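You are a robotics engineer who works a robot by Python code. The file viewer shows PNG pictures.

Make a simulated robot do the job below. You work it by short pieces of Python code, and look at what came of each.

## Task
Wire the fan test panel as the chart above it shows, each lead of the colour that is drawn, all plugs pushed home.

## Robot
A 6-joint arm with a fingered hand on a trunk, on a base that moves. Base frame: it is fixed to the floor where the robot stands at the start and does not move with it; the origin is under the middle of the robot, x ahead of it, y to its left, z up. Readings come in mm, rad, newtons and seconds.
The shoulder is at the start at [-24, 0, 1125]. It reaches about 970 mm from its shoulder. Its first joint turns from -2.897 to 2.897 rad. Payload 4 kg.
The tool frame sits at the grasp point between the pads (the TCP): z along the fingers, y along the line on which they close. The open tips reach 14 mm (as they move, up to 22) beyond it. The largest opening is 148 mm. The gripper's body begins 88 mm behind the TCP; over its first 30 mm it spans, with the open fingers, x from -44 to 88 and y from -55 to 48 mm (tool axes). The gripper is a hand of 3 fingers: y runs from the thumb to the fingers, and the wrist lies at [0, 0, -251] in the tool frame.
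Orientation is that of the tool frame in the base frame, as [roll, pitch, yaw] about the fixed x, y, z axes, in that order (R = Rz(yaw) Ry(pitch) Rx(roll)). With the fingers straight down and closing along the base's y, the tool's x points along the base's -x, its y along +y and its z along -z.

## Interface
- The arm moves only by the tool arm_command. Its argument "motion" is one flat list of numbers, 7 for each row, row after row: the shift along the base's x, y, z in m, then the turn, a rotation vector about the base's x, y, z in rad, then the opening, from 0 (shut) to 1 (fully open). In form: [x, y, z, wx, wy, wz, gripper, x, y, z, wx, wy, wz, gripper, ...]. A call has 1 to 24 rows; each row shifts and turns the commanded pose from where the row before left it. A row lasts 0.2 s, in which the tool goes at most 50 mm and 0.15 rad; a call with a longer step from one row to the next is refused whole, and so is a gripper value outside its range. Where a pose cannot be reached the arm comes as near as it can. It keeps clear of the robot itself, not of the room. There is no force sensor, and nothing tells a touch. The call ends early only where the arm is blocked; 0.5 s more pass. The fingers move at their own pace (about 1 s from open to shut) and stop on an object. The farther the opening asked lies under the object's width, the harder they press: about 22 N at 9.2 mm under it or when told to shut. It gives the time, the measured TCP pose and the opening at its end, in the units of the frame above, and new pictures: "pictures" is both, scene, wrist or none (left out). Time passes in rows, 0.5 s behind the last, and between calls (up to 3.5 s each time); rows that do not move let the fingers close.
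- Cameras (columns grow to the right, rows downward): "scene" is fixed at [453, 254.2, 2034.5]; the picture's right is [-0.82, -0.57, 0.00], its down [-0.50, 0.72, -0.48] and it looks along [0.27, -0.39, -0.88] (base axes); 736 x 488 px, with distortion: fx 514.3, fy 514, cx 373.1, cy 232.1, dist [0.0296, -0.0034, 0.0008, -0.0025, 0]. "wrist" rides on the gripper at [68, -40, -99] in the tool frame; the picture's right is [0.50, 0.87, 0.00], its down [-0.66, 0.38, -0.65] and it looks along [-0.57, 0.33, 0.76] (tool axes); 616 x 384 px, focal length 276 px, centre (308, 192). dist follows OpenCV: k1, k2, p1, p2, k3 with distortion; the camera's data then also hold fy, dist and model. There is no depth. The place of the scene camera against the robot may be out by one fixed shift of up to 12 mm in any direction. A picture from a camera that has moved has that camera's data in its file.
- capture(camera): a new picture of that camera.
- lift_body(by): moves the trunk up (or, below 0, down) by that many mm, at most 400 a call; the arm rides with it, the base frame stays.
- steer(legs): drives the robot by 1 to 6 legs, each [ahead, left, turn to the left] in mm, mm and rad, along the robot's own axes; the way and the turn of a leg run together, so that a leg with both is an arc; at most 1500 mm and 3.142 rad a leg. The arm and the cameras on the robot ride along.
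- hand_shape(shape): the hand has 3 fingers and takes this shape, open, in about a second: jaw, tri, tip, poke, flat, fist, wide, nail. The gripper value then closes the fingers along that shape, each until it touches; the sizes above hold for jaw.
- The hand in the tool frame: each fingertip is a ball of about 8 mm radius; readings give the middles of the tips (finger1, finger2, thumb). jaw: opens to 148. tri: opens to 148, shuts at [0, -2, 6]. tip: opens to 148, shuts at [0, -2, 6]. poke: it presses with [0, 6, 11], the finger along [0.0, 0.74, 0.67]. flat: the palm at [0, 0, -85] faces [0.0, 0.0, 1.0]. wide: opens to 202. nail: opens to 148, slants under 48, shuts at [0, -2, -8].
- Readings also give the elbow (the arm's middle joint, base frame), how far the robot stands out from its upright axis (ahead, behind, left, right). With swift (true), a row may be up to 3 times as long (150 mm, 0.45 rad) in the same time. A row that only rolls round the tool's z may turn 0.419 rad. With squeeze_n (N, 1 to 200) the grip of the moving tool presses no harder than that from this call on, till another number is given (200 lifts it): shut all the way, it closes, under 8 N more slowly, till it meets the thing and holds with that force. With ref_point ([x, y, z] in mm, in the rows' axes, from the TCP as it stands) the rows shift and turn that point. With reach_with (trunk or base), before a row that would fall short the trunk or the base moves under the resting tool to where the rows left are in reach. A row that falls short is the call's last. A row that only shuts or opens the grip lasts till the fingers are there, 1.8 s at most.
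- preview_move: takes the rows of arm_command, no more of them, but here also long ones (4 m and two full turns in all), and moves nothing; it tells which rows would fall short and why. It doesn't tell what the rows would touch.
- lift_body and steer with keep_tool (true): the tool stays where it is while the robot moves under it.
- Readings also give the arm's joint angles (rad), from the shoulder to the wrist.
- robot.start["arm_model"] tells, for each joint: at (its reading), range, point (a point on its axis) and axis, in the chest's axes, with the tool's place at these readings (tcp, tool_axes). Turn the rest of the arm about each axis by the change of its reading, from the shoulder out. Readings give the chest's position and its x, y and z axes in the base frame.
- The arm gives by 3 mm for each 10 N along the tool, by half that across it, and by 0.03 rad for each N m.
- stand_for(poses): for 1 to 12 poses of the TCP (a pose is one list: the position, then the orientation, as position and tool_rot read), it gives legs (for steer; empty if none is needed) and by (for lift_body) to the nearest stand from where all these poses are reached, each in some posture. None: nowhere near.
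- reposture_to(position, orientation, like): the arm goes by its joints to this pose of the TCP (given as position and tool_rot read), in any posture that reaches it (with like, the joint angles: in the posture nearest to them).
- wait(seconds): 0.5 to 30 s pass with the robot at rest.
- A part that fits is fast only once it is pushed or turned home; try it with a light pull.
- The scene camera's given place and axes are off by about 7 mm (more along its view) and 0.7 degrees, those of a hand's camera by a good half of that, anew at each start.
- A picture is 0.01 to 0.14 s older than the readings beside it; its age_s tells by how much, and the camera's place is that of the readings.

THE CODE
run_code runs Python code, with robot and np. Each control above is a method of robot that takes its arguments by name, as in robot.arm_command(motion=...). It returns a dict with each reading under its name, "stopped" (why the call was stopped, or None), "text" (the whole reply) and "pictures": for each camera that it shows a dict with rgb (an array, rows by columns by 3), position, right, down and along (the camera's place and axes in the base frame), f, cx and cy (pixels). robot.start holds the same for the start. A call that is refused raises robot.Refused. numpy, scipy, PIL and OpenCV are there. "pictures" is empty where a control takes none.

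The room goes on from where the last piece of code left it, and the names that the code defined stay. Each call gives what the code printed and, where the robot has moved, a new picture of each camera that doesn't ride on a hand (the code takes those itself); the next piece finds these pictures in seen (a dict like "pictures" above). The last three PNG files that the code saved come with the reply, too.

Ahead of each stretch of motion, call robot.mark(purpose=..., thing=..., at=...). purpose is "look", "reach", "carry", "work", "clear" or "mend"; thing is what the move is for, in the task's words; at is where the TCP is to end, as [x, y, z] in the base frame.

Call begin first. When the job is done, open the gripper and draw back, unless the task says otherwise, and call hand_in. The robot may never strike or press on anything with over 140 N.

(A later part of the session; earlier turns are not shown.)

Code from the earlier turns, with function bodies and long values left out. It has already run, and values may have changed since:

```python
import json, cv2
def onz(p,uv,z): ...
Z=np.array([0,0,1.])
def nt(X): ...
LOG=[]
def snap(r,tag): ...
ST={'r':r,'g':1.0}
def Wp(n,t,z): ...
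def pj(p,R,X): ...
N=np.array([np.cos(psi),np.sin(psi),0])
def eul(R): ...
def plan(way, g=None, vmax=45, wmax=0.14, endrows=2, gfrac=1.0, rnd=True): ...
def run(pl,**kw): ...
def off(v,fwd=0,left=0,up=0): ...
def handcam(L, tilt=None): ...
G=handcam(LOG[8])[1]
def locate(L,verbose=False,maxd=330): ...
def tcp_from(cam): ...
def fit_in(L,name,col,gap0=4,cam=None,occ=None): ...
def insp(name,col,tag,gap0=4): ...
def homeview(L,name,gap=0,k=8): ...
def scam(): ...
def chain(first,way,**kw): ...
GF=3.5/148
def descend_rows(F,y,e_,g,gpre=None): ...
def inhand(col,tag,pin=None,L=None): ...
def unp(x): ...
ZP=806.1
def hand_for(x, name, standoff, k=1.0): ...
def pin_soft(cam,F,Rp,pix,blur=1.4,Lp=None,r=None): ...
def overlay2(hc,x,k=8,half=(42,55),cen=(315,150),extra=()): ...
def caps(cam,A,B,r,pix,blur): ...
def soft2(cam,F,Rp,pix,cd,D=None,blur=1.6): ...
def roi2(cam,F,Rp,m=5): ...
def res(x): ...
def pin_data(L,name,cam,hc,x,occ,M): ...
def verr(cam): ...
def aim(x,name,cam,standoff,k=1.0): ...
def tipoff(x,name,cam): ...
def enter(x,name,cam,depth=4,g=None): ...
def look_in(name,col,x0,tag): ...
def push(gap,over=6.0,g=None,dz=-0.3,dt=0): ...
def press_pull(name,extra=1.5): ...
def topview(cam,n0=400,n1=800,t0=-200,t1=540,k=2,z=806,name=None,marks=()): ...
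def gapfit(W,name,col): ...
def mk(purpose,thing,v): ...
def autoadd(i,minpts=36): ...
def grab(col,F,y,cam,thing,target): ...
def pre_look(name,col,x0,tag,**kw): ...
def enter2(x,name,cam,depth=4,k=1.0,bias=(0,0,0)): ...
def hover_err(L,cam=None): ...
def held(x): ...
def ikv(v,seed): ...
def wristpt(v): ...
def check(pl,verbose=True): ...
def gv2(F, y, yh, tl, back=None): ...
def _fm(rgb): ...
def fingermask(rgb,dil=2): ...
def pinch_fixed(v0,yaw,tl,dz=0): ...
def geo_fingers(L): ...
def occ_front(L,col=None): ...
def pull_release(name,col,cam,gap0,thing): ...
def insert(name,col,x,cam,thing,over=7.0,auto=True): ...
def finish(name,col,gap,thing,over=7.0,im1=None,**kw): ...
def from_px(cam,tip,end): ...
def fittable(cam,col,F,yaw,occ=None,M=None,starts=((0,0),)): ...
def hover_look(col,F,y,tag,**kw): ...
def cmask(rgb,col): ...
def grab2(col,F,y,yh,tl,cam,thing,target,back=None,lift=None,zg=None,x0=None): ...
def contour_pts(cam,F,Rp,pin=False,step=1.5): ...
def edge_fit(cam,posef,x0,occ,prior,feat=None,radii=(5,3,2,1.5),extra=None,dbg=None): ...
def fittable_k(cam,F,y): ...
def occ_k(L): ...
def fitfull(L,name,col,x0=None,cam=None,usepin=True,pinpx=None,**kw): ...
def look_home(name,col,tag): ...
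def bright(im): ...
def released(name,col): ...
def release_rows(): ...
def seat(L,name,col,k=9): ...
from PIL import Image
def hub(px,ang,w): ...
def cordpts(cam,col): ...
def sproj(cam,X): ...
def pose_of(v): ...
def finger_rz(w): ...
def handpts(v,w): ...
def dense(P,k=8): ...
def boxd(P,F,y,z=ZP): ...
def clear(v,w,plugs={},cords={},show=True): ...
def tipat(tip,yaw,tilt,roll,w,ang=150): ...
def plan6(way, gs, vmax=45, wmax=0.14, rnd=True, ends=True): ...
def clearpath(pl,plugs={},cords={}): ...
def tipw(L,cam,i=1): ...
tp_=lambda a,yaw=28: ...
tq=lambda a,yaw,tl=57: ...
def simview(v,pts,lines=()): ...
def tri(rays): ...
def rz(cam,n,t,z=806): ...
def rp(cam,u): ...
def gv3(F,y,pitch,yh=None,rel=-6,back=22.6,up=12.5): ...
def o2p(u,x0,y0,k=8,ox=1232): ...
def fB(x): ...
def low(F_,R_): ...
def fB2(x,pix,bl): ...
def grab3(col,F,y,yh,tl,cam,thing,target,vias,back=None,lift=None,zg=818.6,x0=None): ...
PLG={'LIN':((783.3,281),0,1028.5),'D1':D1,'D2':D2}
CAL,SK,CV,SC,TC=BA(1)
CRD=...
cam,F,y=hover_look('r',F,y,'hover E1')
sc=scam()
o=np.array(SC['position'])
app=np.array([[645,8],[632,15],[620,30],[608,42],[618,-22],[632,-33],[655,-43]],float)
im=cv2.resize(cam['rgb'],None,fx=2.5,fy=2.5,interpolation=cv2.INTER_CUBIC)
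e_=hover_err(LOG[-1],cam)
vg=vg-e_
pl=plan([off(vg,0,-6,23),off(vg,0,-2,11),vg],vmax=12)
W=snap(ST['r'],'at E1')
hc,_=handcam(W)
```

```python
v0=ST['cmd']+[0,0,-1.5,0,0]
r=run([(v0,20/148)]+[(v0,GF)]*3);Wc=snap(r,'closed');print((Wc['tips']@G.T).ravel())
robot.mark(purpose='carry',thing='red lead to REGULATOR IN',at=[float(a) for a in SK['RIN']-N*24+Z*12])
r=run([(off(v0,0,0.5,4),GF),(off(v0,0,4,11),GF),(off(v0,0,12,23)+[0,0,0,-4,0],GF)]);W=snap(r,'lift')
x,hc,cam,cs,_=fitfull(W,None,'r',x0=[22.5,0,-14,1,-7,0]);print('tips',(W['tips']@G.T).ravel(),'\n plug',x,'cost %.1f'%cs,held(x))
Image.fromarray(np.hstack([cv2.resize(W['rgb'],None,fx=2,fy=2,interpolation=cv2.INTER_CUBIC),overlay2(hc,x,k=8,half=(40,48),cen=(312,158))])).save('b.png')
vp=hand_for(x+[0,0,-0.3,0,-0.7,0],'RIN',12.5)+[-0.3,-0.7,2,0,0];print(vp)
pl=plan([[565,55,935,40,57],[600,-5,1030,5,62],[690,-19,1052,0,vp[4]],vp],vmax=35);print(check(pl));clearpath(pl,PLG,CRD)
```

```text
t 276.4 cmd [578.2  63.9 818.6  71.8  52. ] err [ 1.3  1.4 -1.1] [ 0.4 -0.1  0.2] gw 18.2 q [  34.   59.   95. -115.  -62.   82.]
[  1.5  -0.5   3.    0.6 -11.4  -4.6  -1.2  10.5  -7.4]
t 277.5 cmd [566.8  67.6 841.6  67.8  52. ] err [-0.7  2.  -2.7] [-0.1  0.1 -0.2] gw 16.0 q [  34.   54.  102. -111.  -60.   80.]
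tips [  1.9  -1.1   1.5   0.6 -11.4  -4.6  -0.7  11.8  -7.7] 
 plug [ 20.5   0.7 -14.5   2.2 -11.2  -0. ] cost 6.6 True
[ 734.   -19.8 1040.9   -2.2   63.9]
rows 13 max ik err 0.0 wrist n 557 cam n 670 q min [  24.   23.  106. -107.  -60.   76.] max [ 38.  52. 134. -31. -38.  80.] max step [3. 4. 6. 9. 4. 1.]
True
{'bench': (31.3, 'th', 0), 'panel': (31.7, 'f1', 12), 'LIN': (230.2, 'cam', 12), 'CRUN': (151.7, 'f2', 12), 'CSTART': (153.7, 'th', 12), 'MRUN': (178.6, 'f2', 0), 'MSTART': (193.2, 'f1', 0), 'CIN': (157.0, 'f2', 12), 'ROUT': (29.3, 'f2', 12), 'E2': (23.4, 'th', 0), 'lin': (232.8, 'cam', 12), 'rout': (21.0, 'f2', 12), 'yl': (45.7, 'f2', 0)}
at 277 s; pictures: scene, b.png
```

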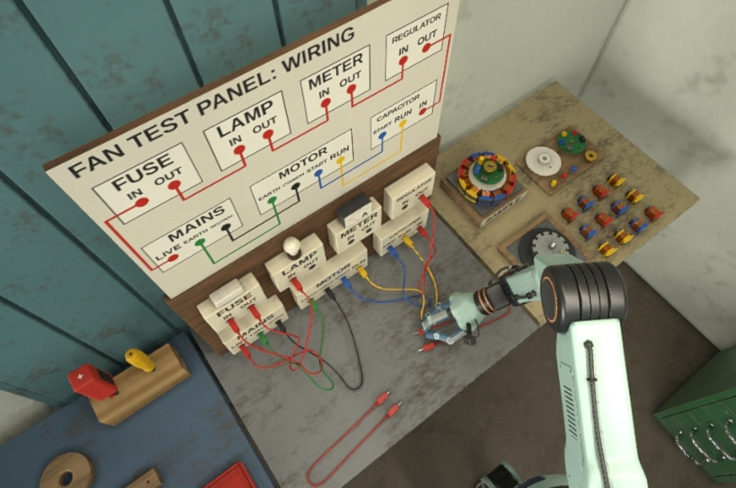

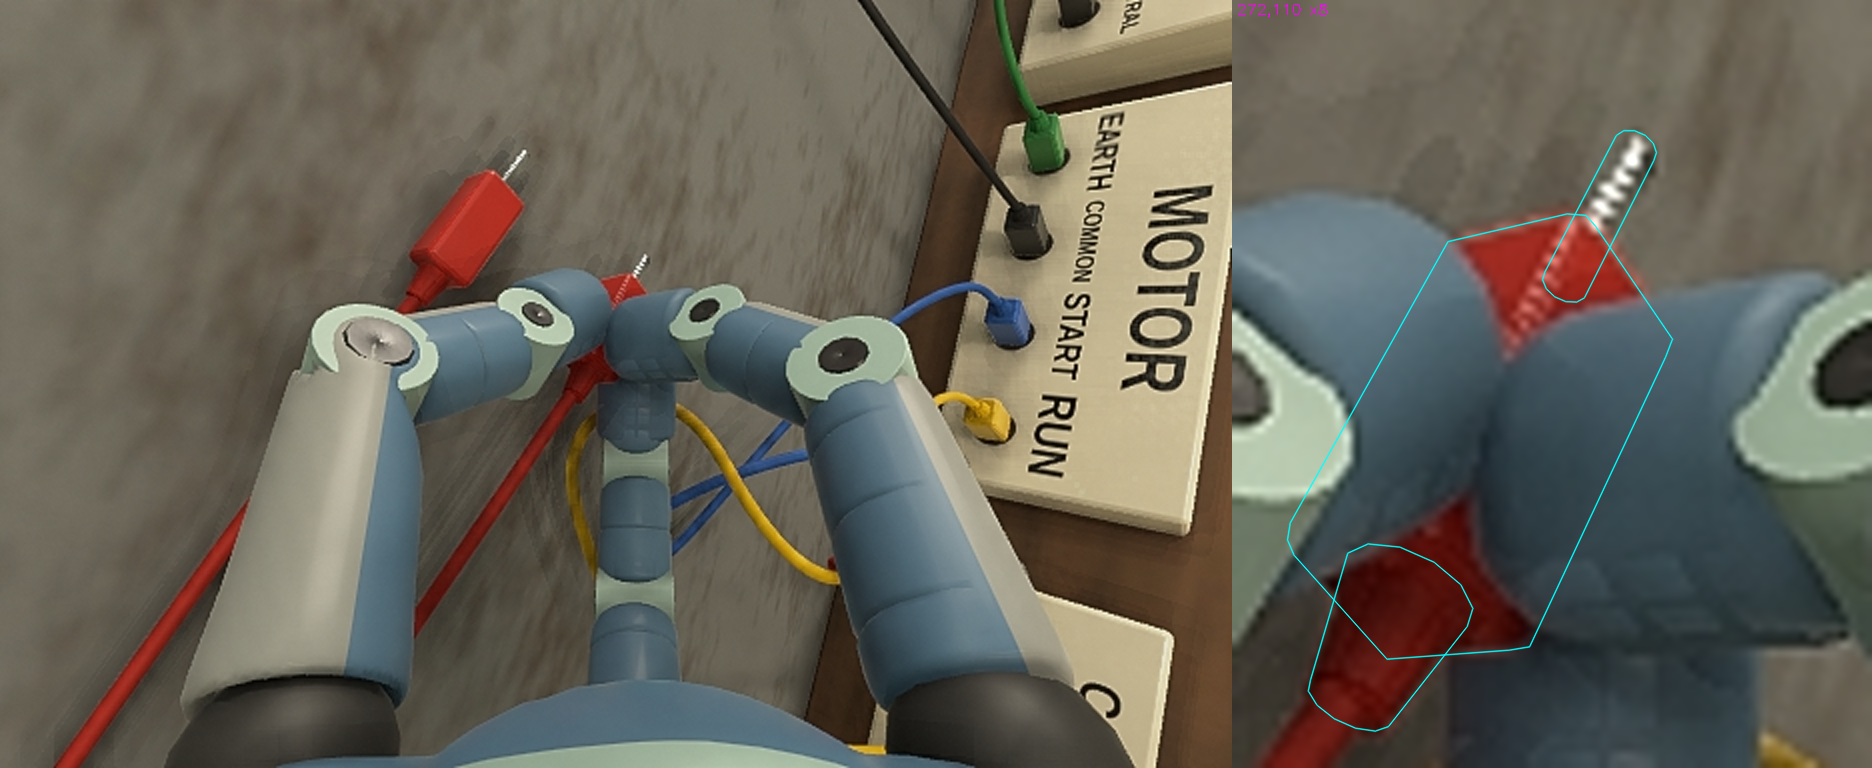

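```python
run(pl);W,x,cam,to,an=pre_look('RIN','r',x,'pre RIN');topview(scam(),name='b.png')
```

```text
t 280.5 cmd [ 734.   -19.8 1040.9   -2.2   63.9] err [ 1.5  0.7 -3.3] [ 0.2 -0.   0.4] gw 14.6 q [ 23.  31. 115. -31. -38.  78.]
tips [  1.2  -0.    1.6   0.8 -13.9  -4.3  -0.2   9.6  -7.6] 
 plug [ 20.4  -0.6 -16.7   2.1 -15.7  -0.8] cost 10.7 pin used True {'RIN': 48} 
 tip rel socket [-11.1  -1.5  -3.6] angles [-0.  -3.8]
at 282 s; pictures: scene, a.png, b.png
```

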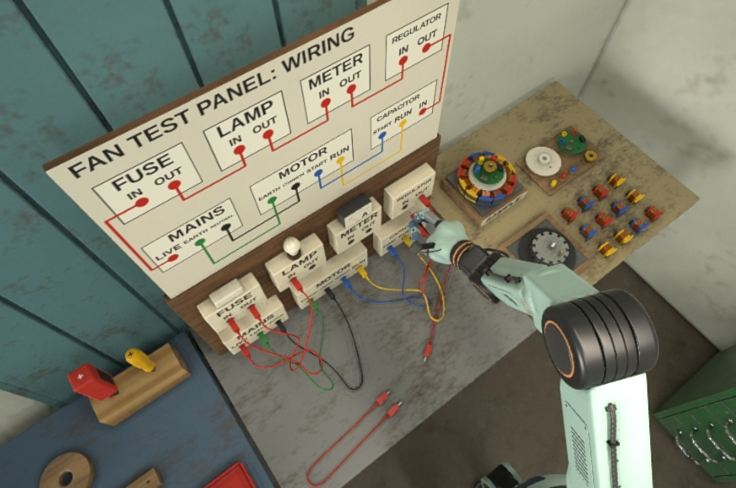

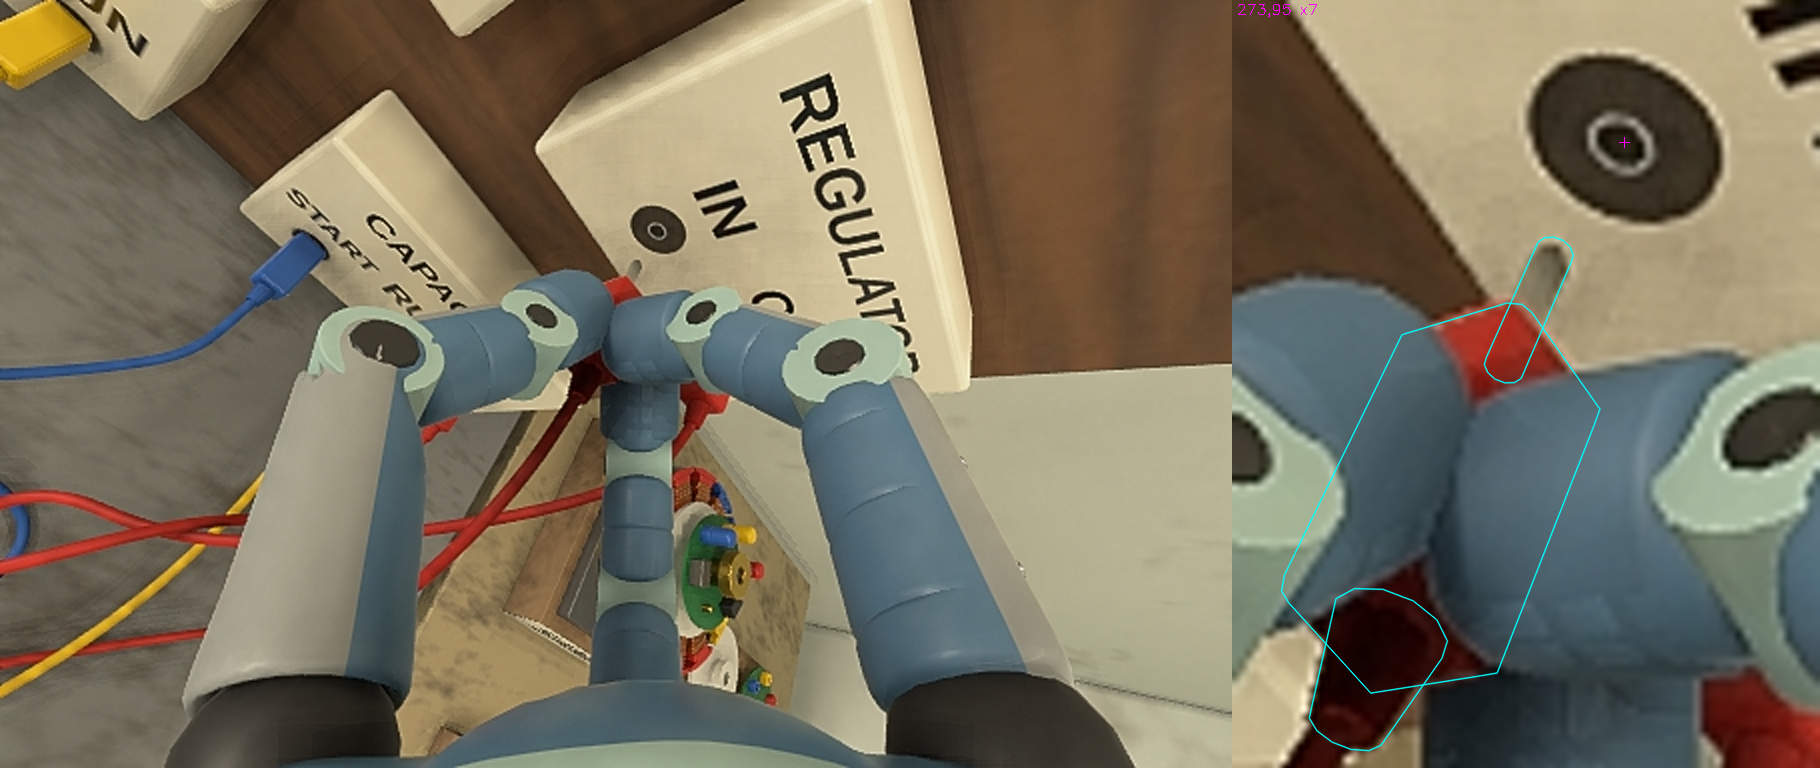

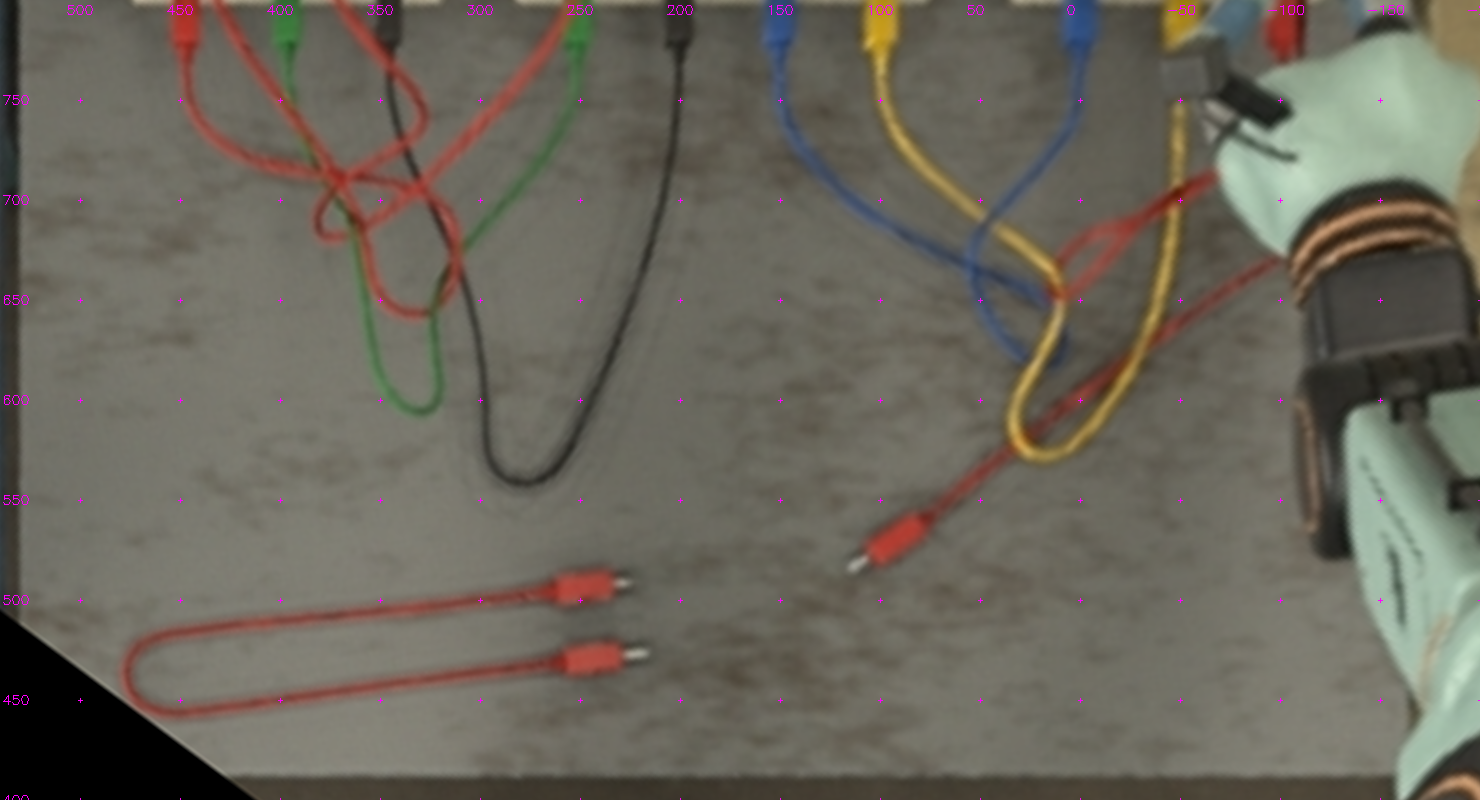

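```python
ok,x,cam,Fw=insert('RIN','r',x+[0,0,-0.2,0,-0.4,0],cam,'red plug in REGULATOR IN');print(ok)
```

```text
t 282.7 cmd [ 748.4  -18.3 1042.1   -2.1   68.1] err [ 0.9  1.1 -2.7] [0.1 0.2 0. ] gw 14.0 q [ 23.  33. 113. -28. -43.  76.]
tips [  0.4   0.5   2.5   1.7 -12.5  -5.2  -0.2   9.6  -7.6] 
 plug [ 19.4   0.2 -16.9   3.1 -17.6  -0. ] front rel socket [-11.3   0.4   0.2] angles [ 1.  -1.8] defl [ 0.9 -0.1 -2.2] cost 7.4
t 284.2 cmd [ 766.7  -18.3 1040.4   -2.1   68.1] err [-5.3  0.9 -1.1] [ 0.2  0.3 -0. ] gw 15.3 q [ 22.  34. 111. -28. -41.  76.]
push RIN tips [ -0.1  -0.3   1.2   1.7 -12.5  -5.2  -0.2   9.6  -7.6] gap -0.4 angles [ 0.8  2.7 -1.3] defl [-5.6  0.  -1.4] tcp-socket [-22.8   1.   10.4]
t 284.8 cmd [ 758.7  -18.3 1042.6   -2.1   68.1] err [ 0.9  0.1 -3.5] [ 0.2  0.3 -0. ] gw 15.2 q [ 22.  34. 111. -28. -41.  76.]
pull RIN tips [ -0.1  -0.3   1.2   1.7 -12.5  -5.2  -0.2   9.6  -7.6] gap -1.3 angles [2.4 2.7 0.6] defl [ 1.9  0.3 -2.2] tcp-socket [-23.4   1.3  11.7]
t 285.9 cmd [ 742.7  -16.3 1058.6   -2.1   68.1] err [ 1.3  0.7 -0.6] [0.  0.2 0.1] gw 23.7 q [ 23.  31. 114. -28. -41.  77.]
True
at 286 s; pictures: scene, c.png, a.png, b.png
```

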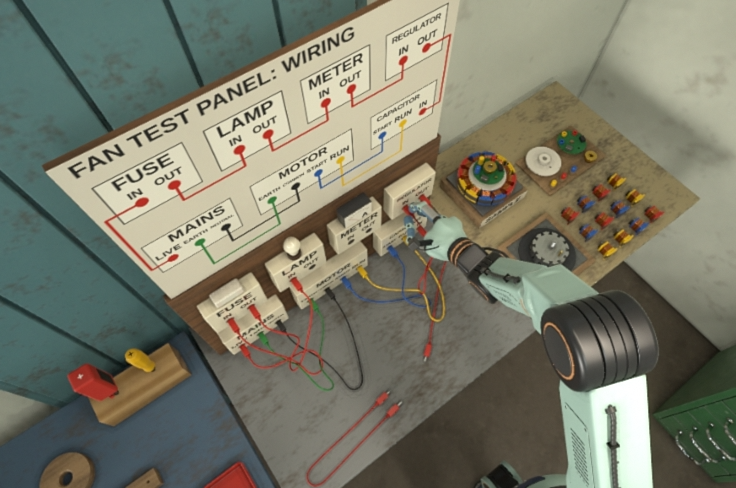

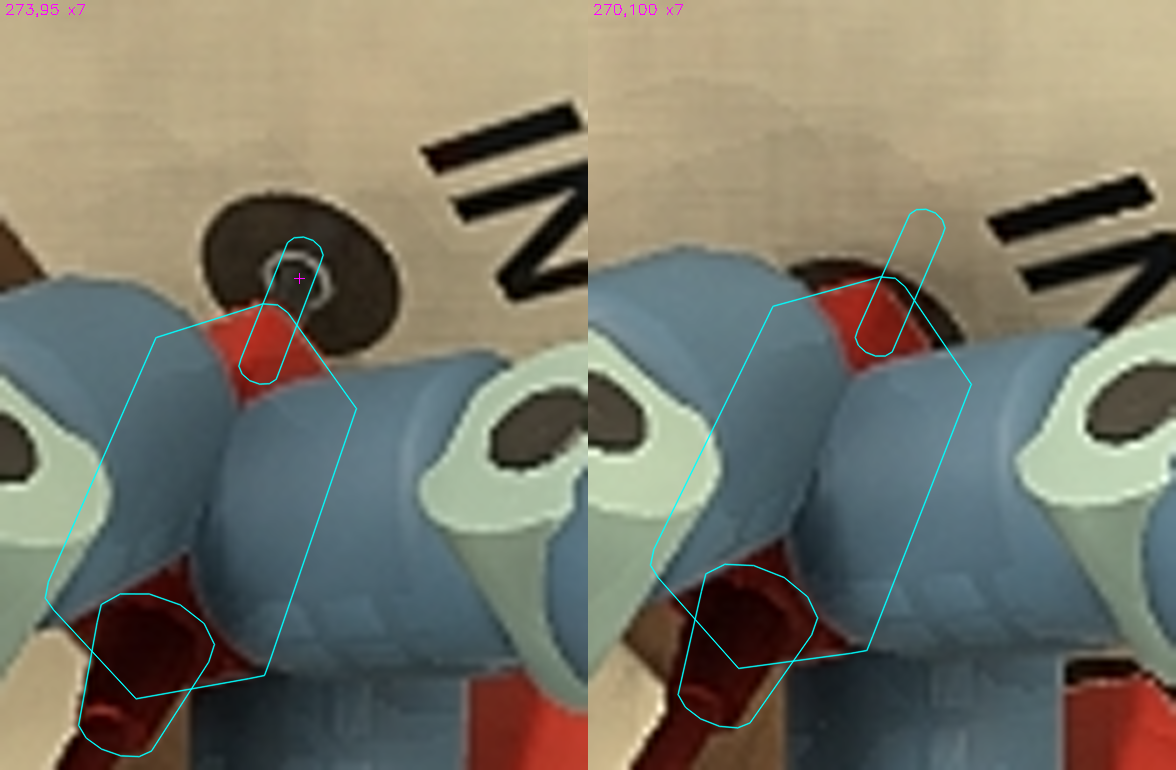

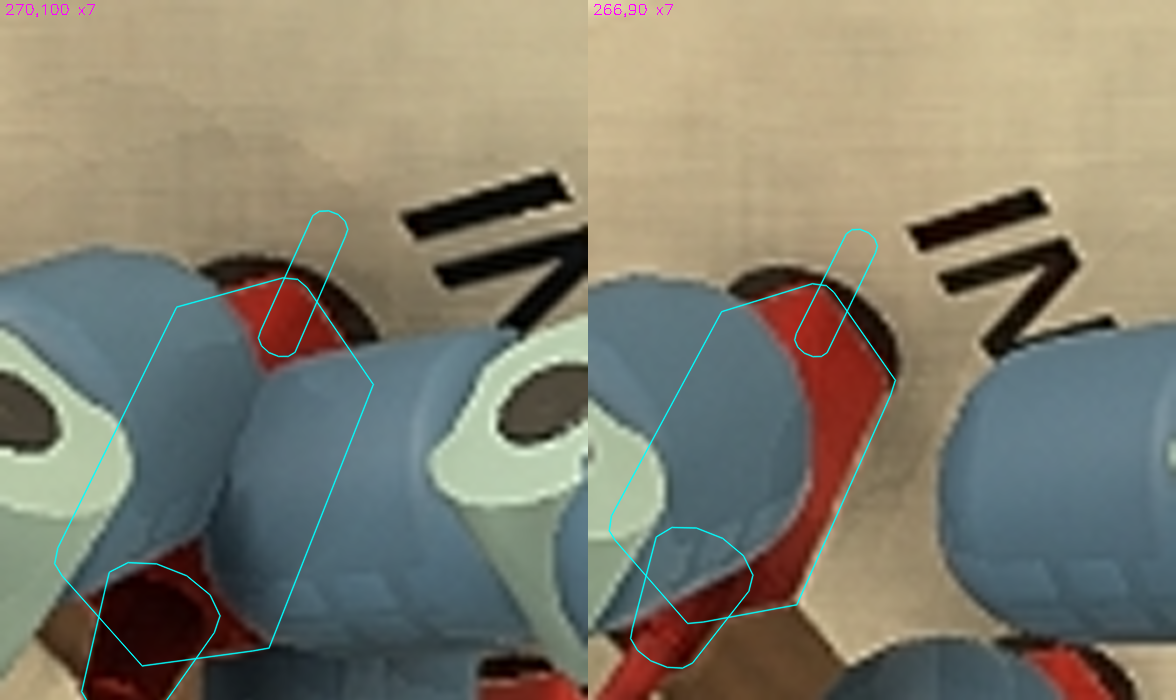

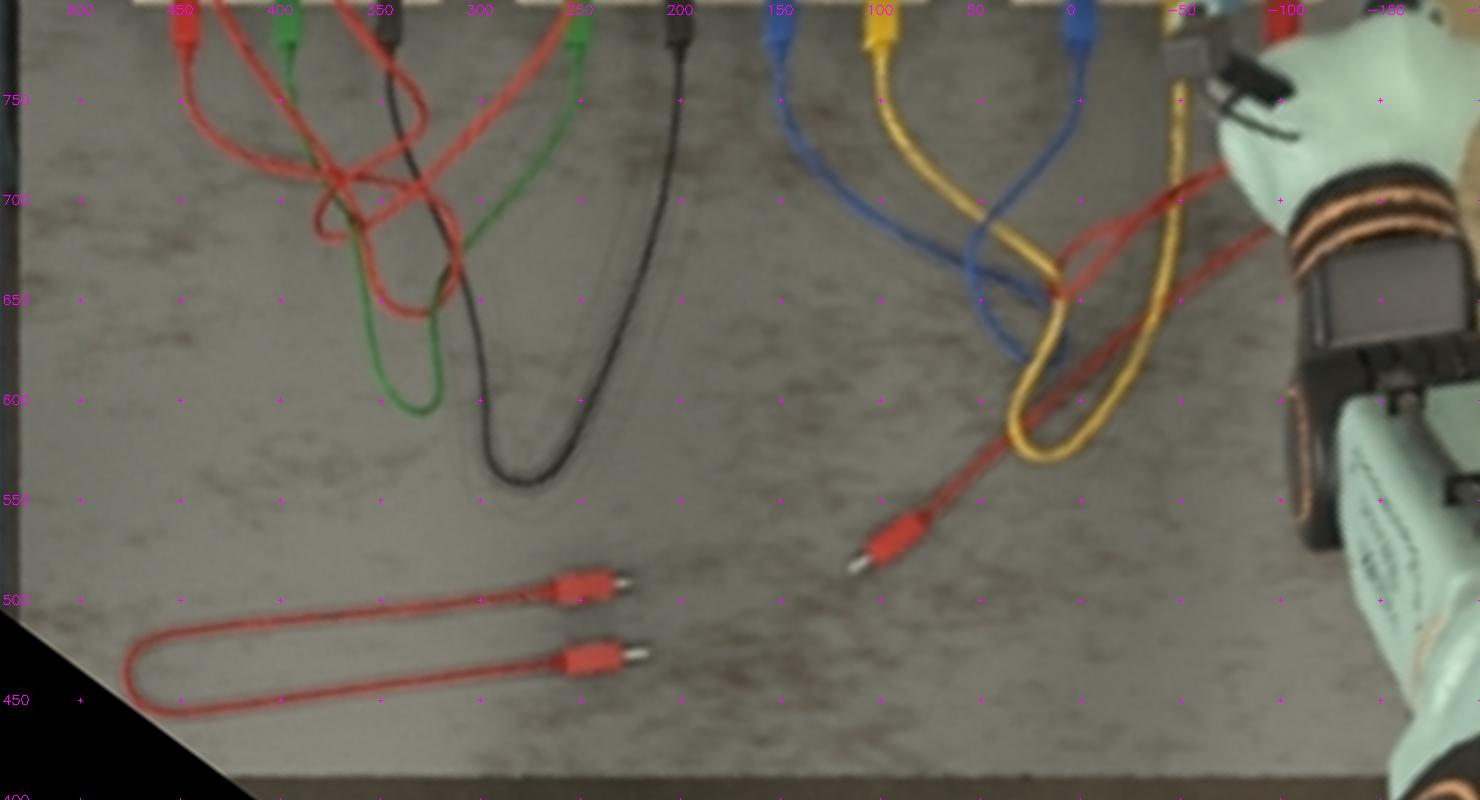

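```python
PLG.pop('E2');PLG['RIN']=((783.7,-19.3),0,1028.6)
CRD['yl']=dense([[745,115,868],[715,95,855],[675,55,860],[645,28,880],[610,42,870],[575,45,862],[562,30,858],[590,0,850],[640,-25,845],[700,-30,855]]);CRD['rin']=dense([[745,-19,1028],[728,-20,1018],[708,-28,985],[690,-45,930],[680,-65,870],[660,-50,830]])
CRD['rout']=dense([[745,-67,1028],[728,-63,1018],[708,-48,985],[680,-15,930],[645,25,882]])
F=Wp(522,104,ZP);y=127;yh=119
vg=gv2(F,y,yh,52);vh=off(vg,-8,8,28)
pl=plan([[688,-12,1080,2,64],[560,55,1020,55,56],[515,85,900,112,52],vh],g=25/148,vmax=46);ok=check(pl);clearpath(pl,PLG,CRD);clear(vg,25,PLG,CRD);check([(vg,0)])
```

```text
rows 17 max ik err 0.0 wrist n 693 cam n 646 q min [  25.   23.   76. -150.  -84.   79.] max [ 39.  63. 122. -35. -41.  95.] max step [ 4.  6.  8. 15.  4.  7.]
{'bench': (27.2, 'f2', 16), 'panel': (27.7, 'f1', 0), 'LIN': (235.8, 'cam', 0), 'CRUN': (130.3, 'wr', 16), 'CSTART': (135.7, 'palm', 16), 'MRUN': (160.7, 'f2', 16), 'MSTART': (181.3, 'f2', 16), 'CIN': (119.9, 'wr', 16), 'ROUT': (29.1, 'f2', 0), 'RIN': (18.0, 'f2', 0), 'lin': (238.4, 'cam', 0), 'rout': (28.5, 'f2', 0), 'yl': (-9.3, 'f2', 16), 'rin': (17.7, 'f2', 0)}
{'bench': (-0.8, 'f2'), 'panel': (92.1, 'wr'), 'LIN': (296.3, 'palm'), 'CRUN': (107.0, 'wr'), 'CSTART': (127.8, 'wr'), 'MRUN': (153.7, 'palm'), 'MSTART': (176.6, 'f2'), 'CIN': (98.4, 'wr'), 'ROUT': (74.1, 'wr'), 'RIN': (86.8, 'wr'), 'lin': (271.9, 'f1'), 'rout': (16.8, 'palm'), 'yl': (-17.5, 'palm'), 'rin': (21.5, 'wr')}
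rows 1 max ik err 0.0 wrist n 696 cam n 484 q min [  25.   66.   74. -149.  -82.   79.] max [  25.   66.   74. -149.  -82.   79.] max step
at 286 s; pictures: none, as the robot has not moved
```

```python
assert ok
mk('reach','fourth red lead, second plug',vg);run(pl)
cam,F,y=hover_look('r',F,y,'hover E2');topview(scam(),name='b.png')
```

```text
t 289.8 cmd [532.5  75.1 846.8 119.   52. ] err [ 1.3  2.1 -1.2] [ 0.1 -0.   0.1] gw 26.5 q [  26.   63.   75. -150.  -84.   79.]
plug [521.8 105.5 806.1] 126.3 rms 0.067
at 290 s; pictures: scene, a.png, b.png
```

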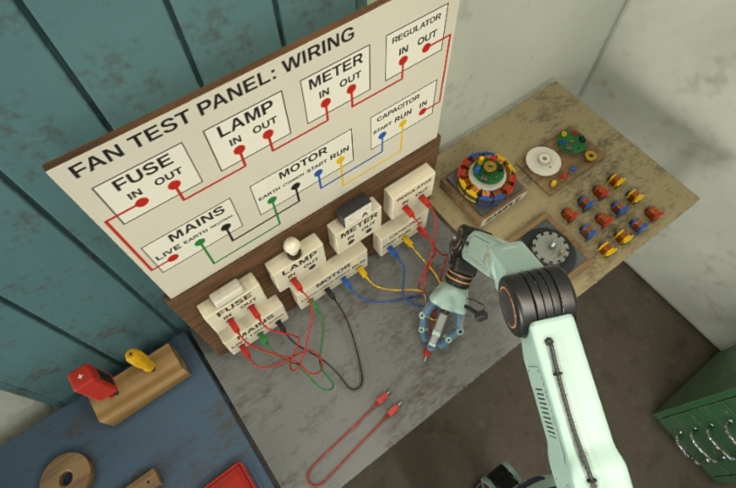

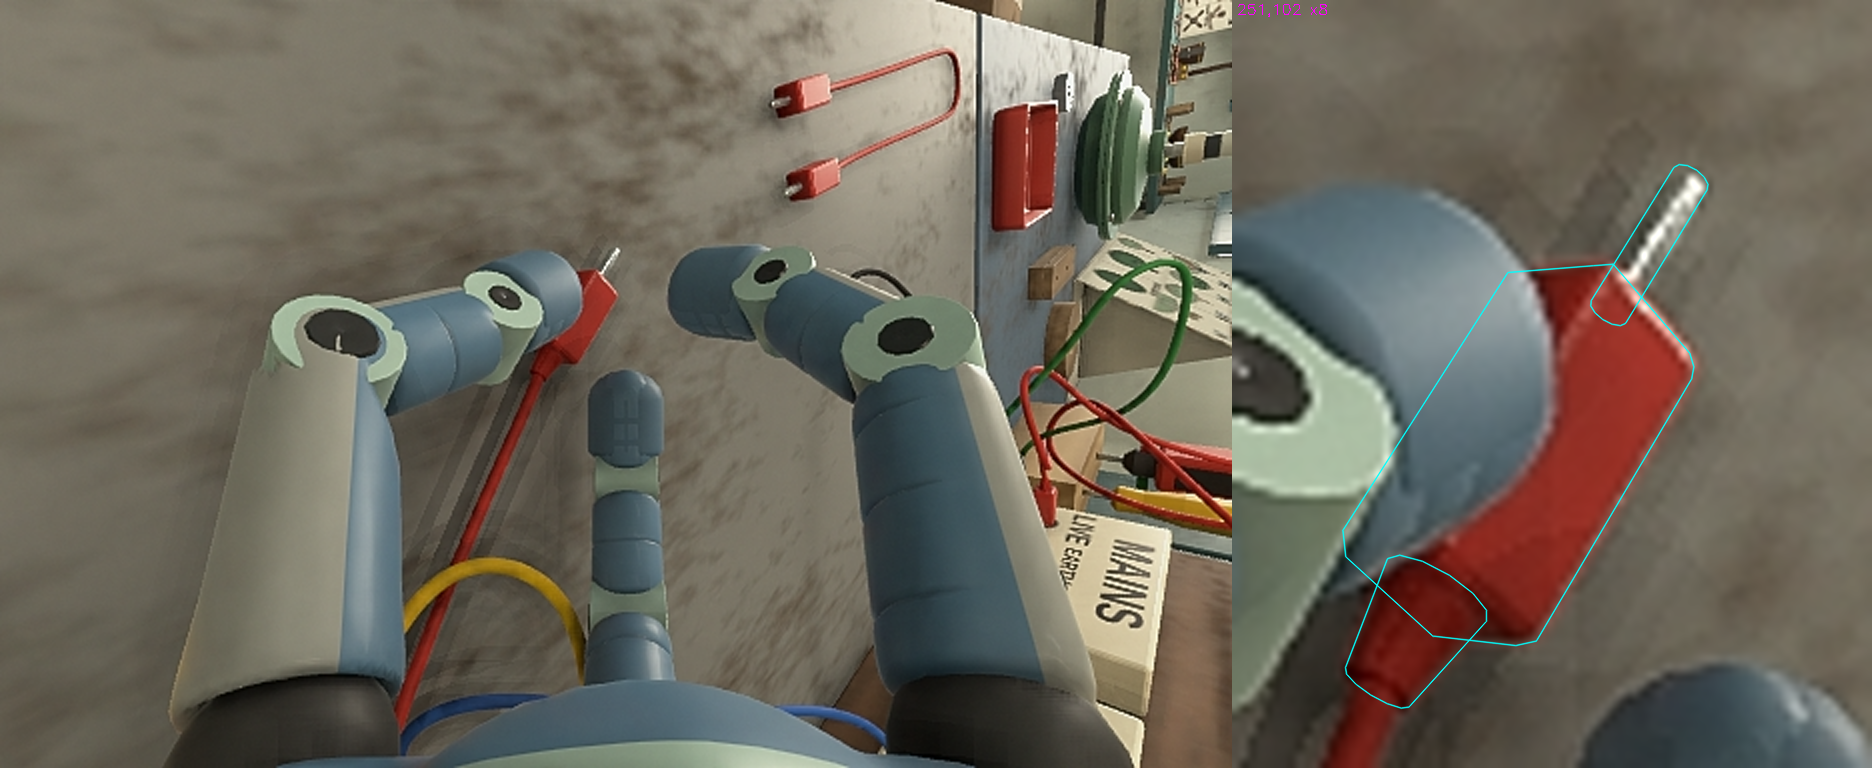

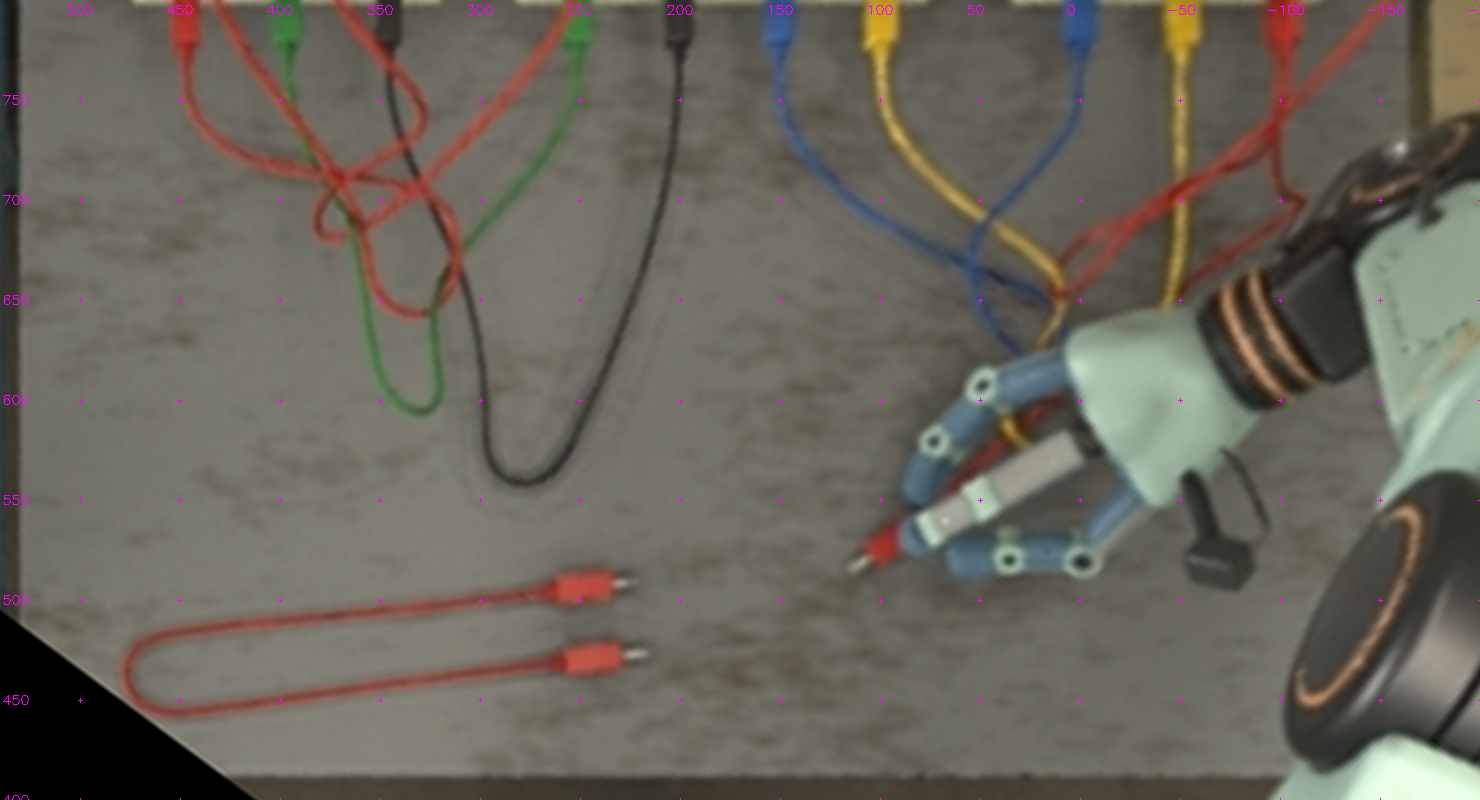

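```python
camE=cam
x=grab3('r',F,y,121,52,cam,'red lead to METER OUT','METOUT',[(0,0,13)],back=22.6,lift=[0,0,0,-5,0],zg=818.5);print(held(x))
vp=hand_for(x+[0,0,-0.3,0,-0.5,0],'METOUT',12.5)+[-0.5,-0.7,2,0,0];print(vp)
pl=plan([[535,75,925,80,55],[600,75,1025,20,61],[690,83,1052,2,vp[4]],vp],vmax=35);print(check(pl));clearpath(pl,PLG,CRD)
```

```text
hover err [ 0.5  1.1 -1.   0.   0. ]
rows 7 max ik err 0.0 wrist n 701 cam n 486 q min [  25.   63.   73. -150.  -84.   78.] max [  26.   66.   75. -150.  -83.   79.] max step [1. 1. 1. 0. 0. 0.]
t 291.9 cmd [534.7  86.2 819.5 121.   52. ] err [ 1.6  1.9 -2.8] [ 0.2  0.  -0.1] gw 12.3 q [  24.   67.   72. -150.  -83.   79.]
closed tips [  4.8  -0.6   3.    0.3 -13.1  -6.9  -0.   10.4  -7.3]
t 293.2 cmd [535.7  84.5 842.5 116.   52. ] err [ 1.4  0.2 -2.5] [-0.1 -0.1  0.1] gw 11.5 q [  26.   63.   77. -147.  -82.   80.]
tips [  2.6   0.2   1.7   1.8 -13.   -6.5  -0.   10.4  -7.3] 
 plug [ 21.7   0.7 -16.2   4.  -14.8  -0.1] cost 7.2
True
[ 731.5   83.5 1040.9   -4.    67.3]
rows 17 max ik err 0.0 wrist n 672 cam n 665 q min [  10.   23.   81. -145.  -81.   63.] max [ 37.  60. 134.  -6. -44.  85.] max step [ 5.  4.  6. 14.  3.  5.]
True
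{'bench': (30.8, 'th', 0), 'panel': (34.6, 'f1', 16), 'LIN': (149.0, 'cam', 16), 'CRUN': (136.4, 'wr', 0), 'CSTART': (138.0, 'palm', 0), 'MRUN': (152.9, 'th', 16), 'MSTART': (162.1, 'th', 16), 'CIN': (126.8, 'wr', 0), 'ROUT': (81.6, 'wr', 0), 'RIN': (77.7, 'f2', 16), 'lin': (148.5, 'cam', 16), 'rout': (30.7, 'palm', 0), 'yl': (-9.7, 'f2', 0), 'rin': (47.6, 'wr', 0)}
at 293 s; pictures: scene, b.png
```

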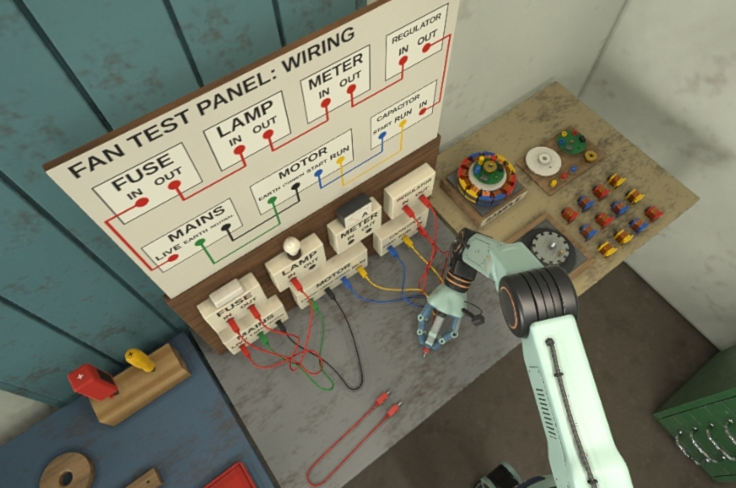

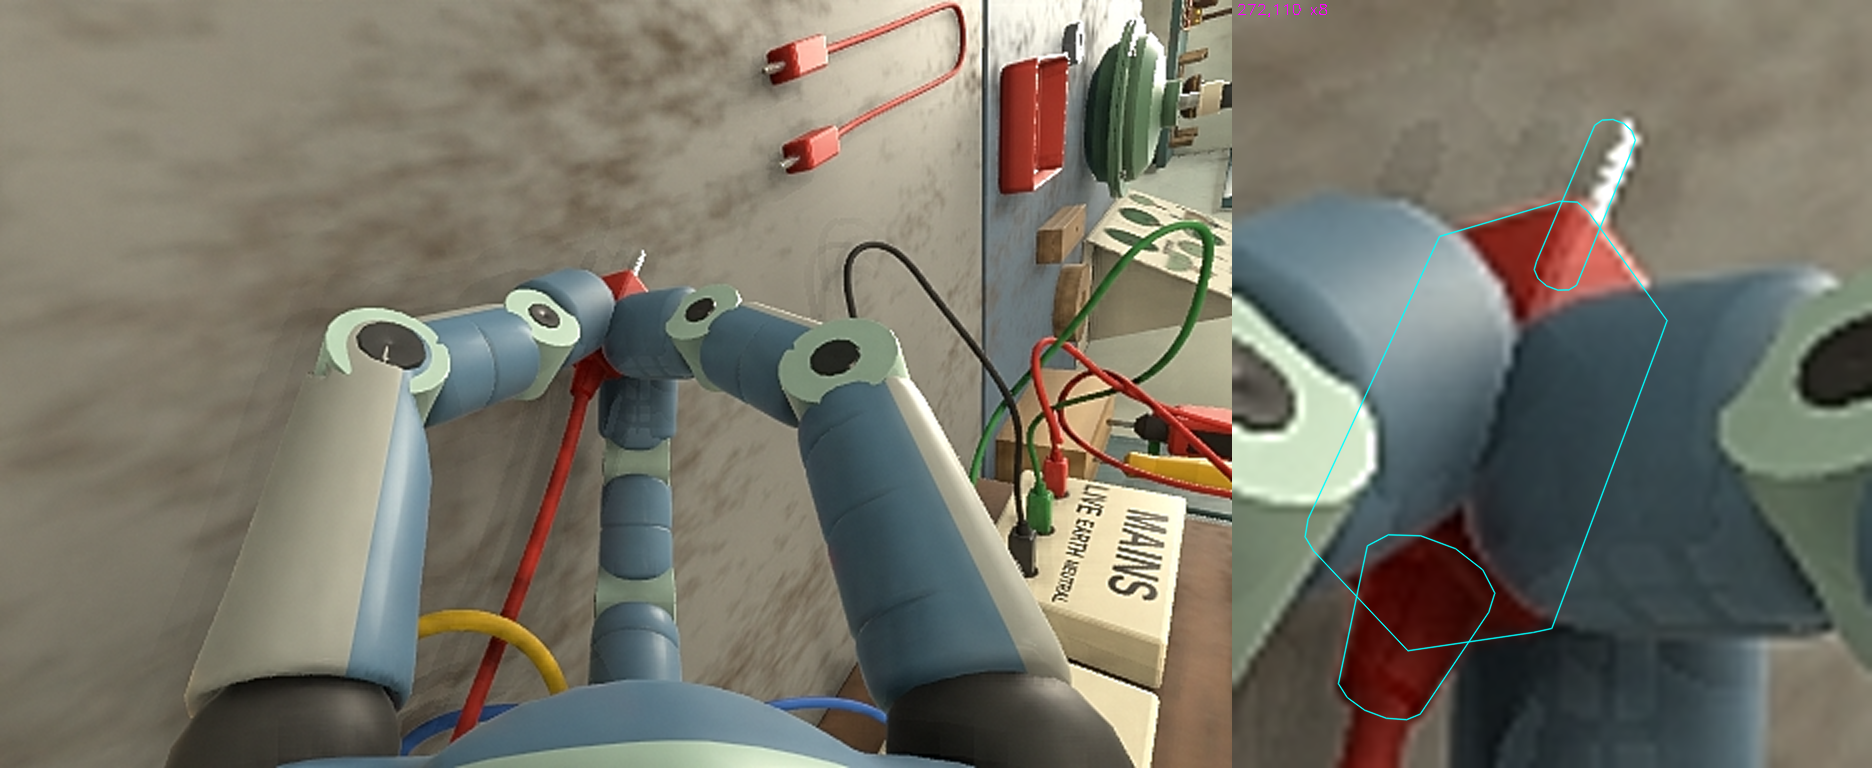

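```python
vp=hand_for(np.r_[x[:3],3,-14,0],'METOUT',12.5)+[-0.5,-0.7,2,0,0]
pl=plan([[510,68,910,85,55],[590,70,1025,22,61],[690,83,1052,1,vp[4]],vp],vmax=35);assert check(pl)
run(pl);W,x,cam,to,an=pre_look('METOUT','r',x,'pre METOUT');topview(scam(),name='b.png')
```

```text
rows 17 max ik err 0.0 wrist n 668 cam n 666 q min [  10.   22.   81. -145.  -80.   65.] max [ 39.  60. 134.  -8. -41.  82.] max step [ 6.  4.  7. 15.  3.  4.]
t 297.1 cmd [ 731.8   83.1 1041.1   -3.    66. ] err [ 1.9  1.3 -0.8] [0.2 0.2 0.1] gw 9.2 q [ 10.  28. 121.  -8. -41.  65.]
tips [  2.6   0.2   1.7   2.6 -13.6  -5.4  -0.   10.4  -7.3] 
 plug [ 21.8   0.2 -17.7   3.5 -17.1  -0.8] cost 11.1 pin used True {'MCOM': 31, 'METIN': 48, 'METOUT': 47} 
 tip rel socket [-10.5  -0.3  -1.7] angles [ 0.5 -3.4]
at 297 s; pictures: scene, a.png, b.png
```

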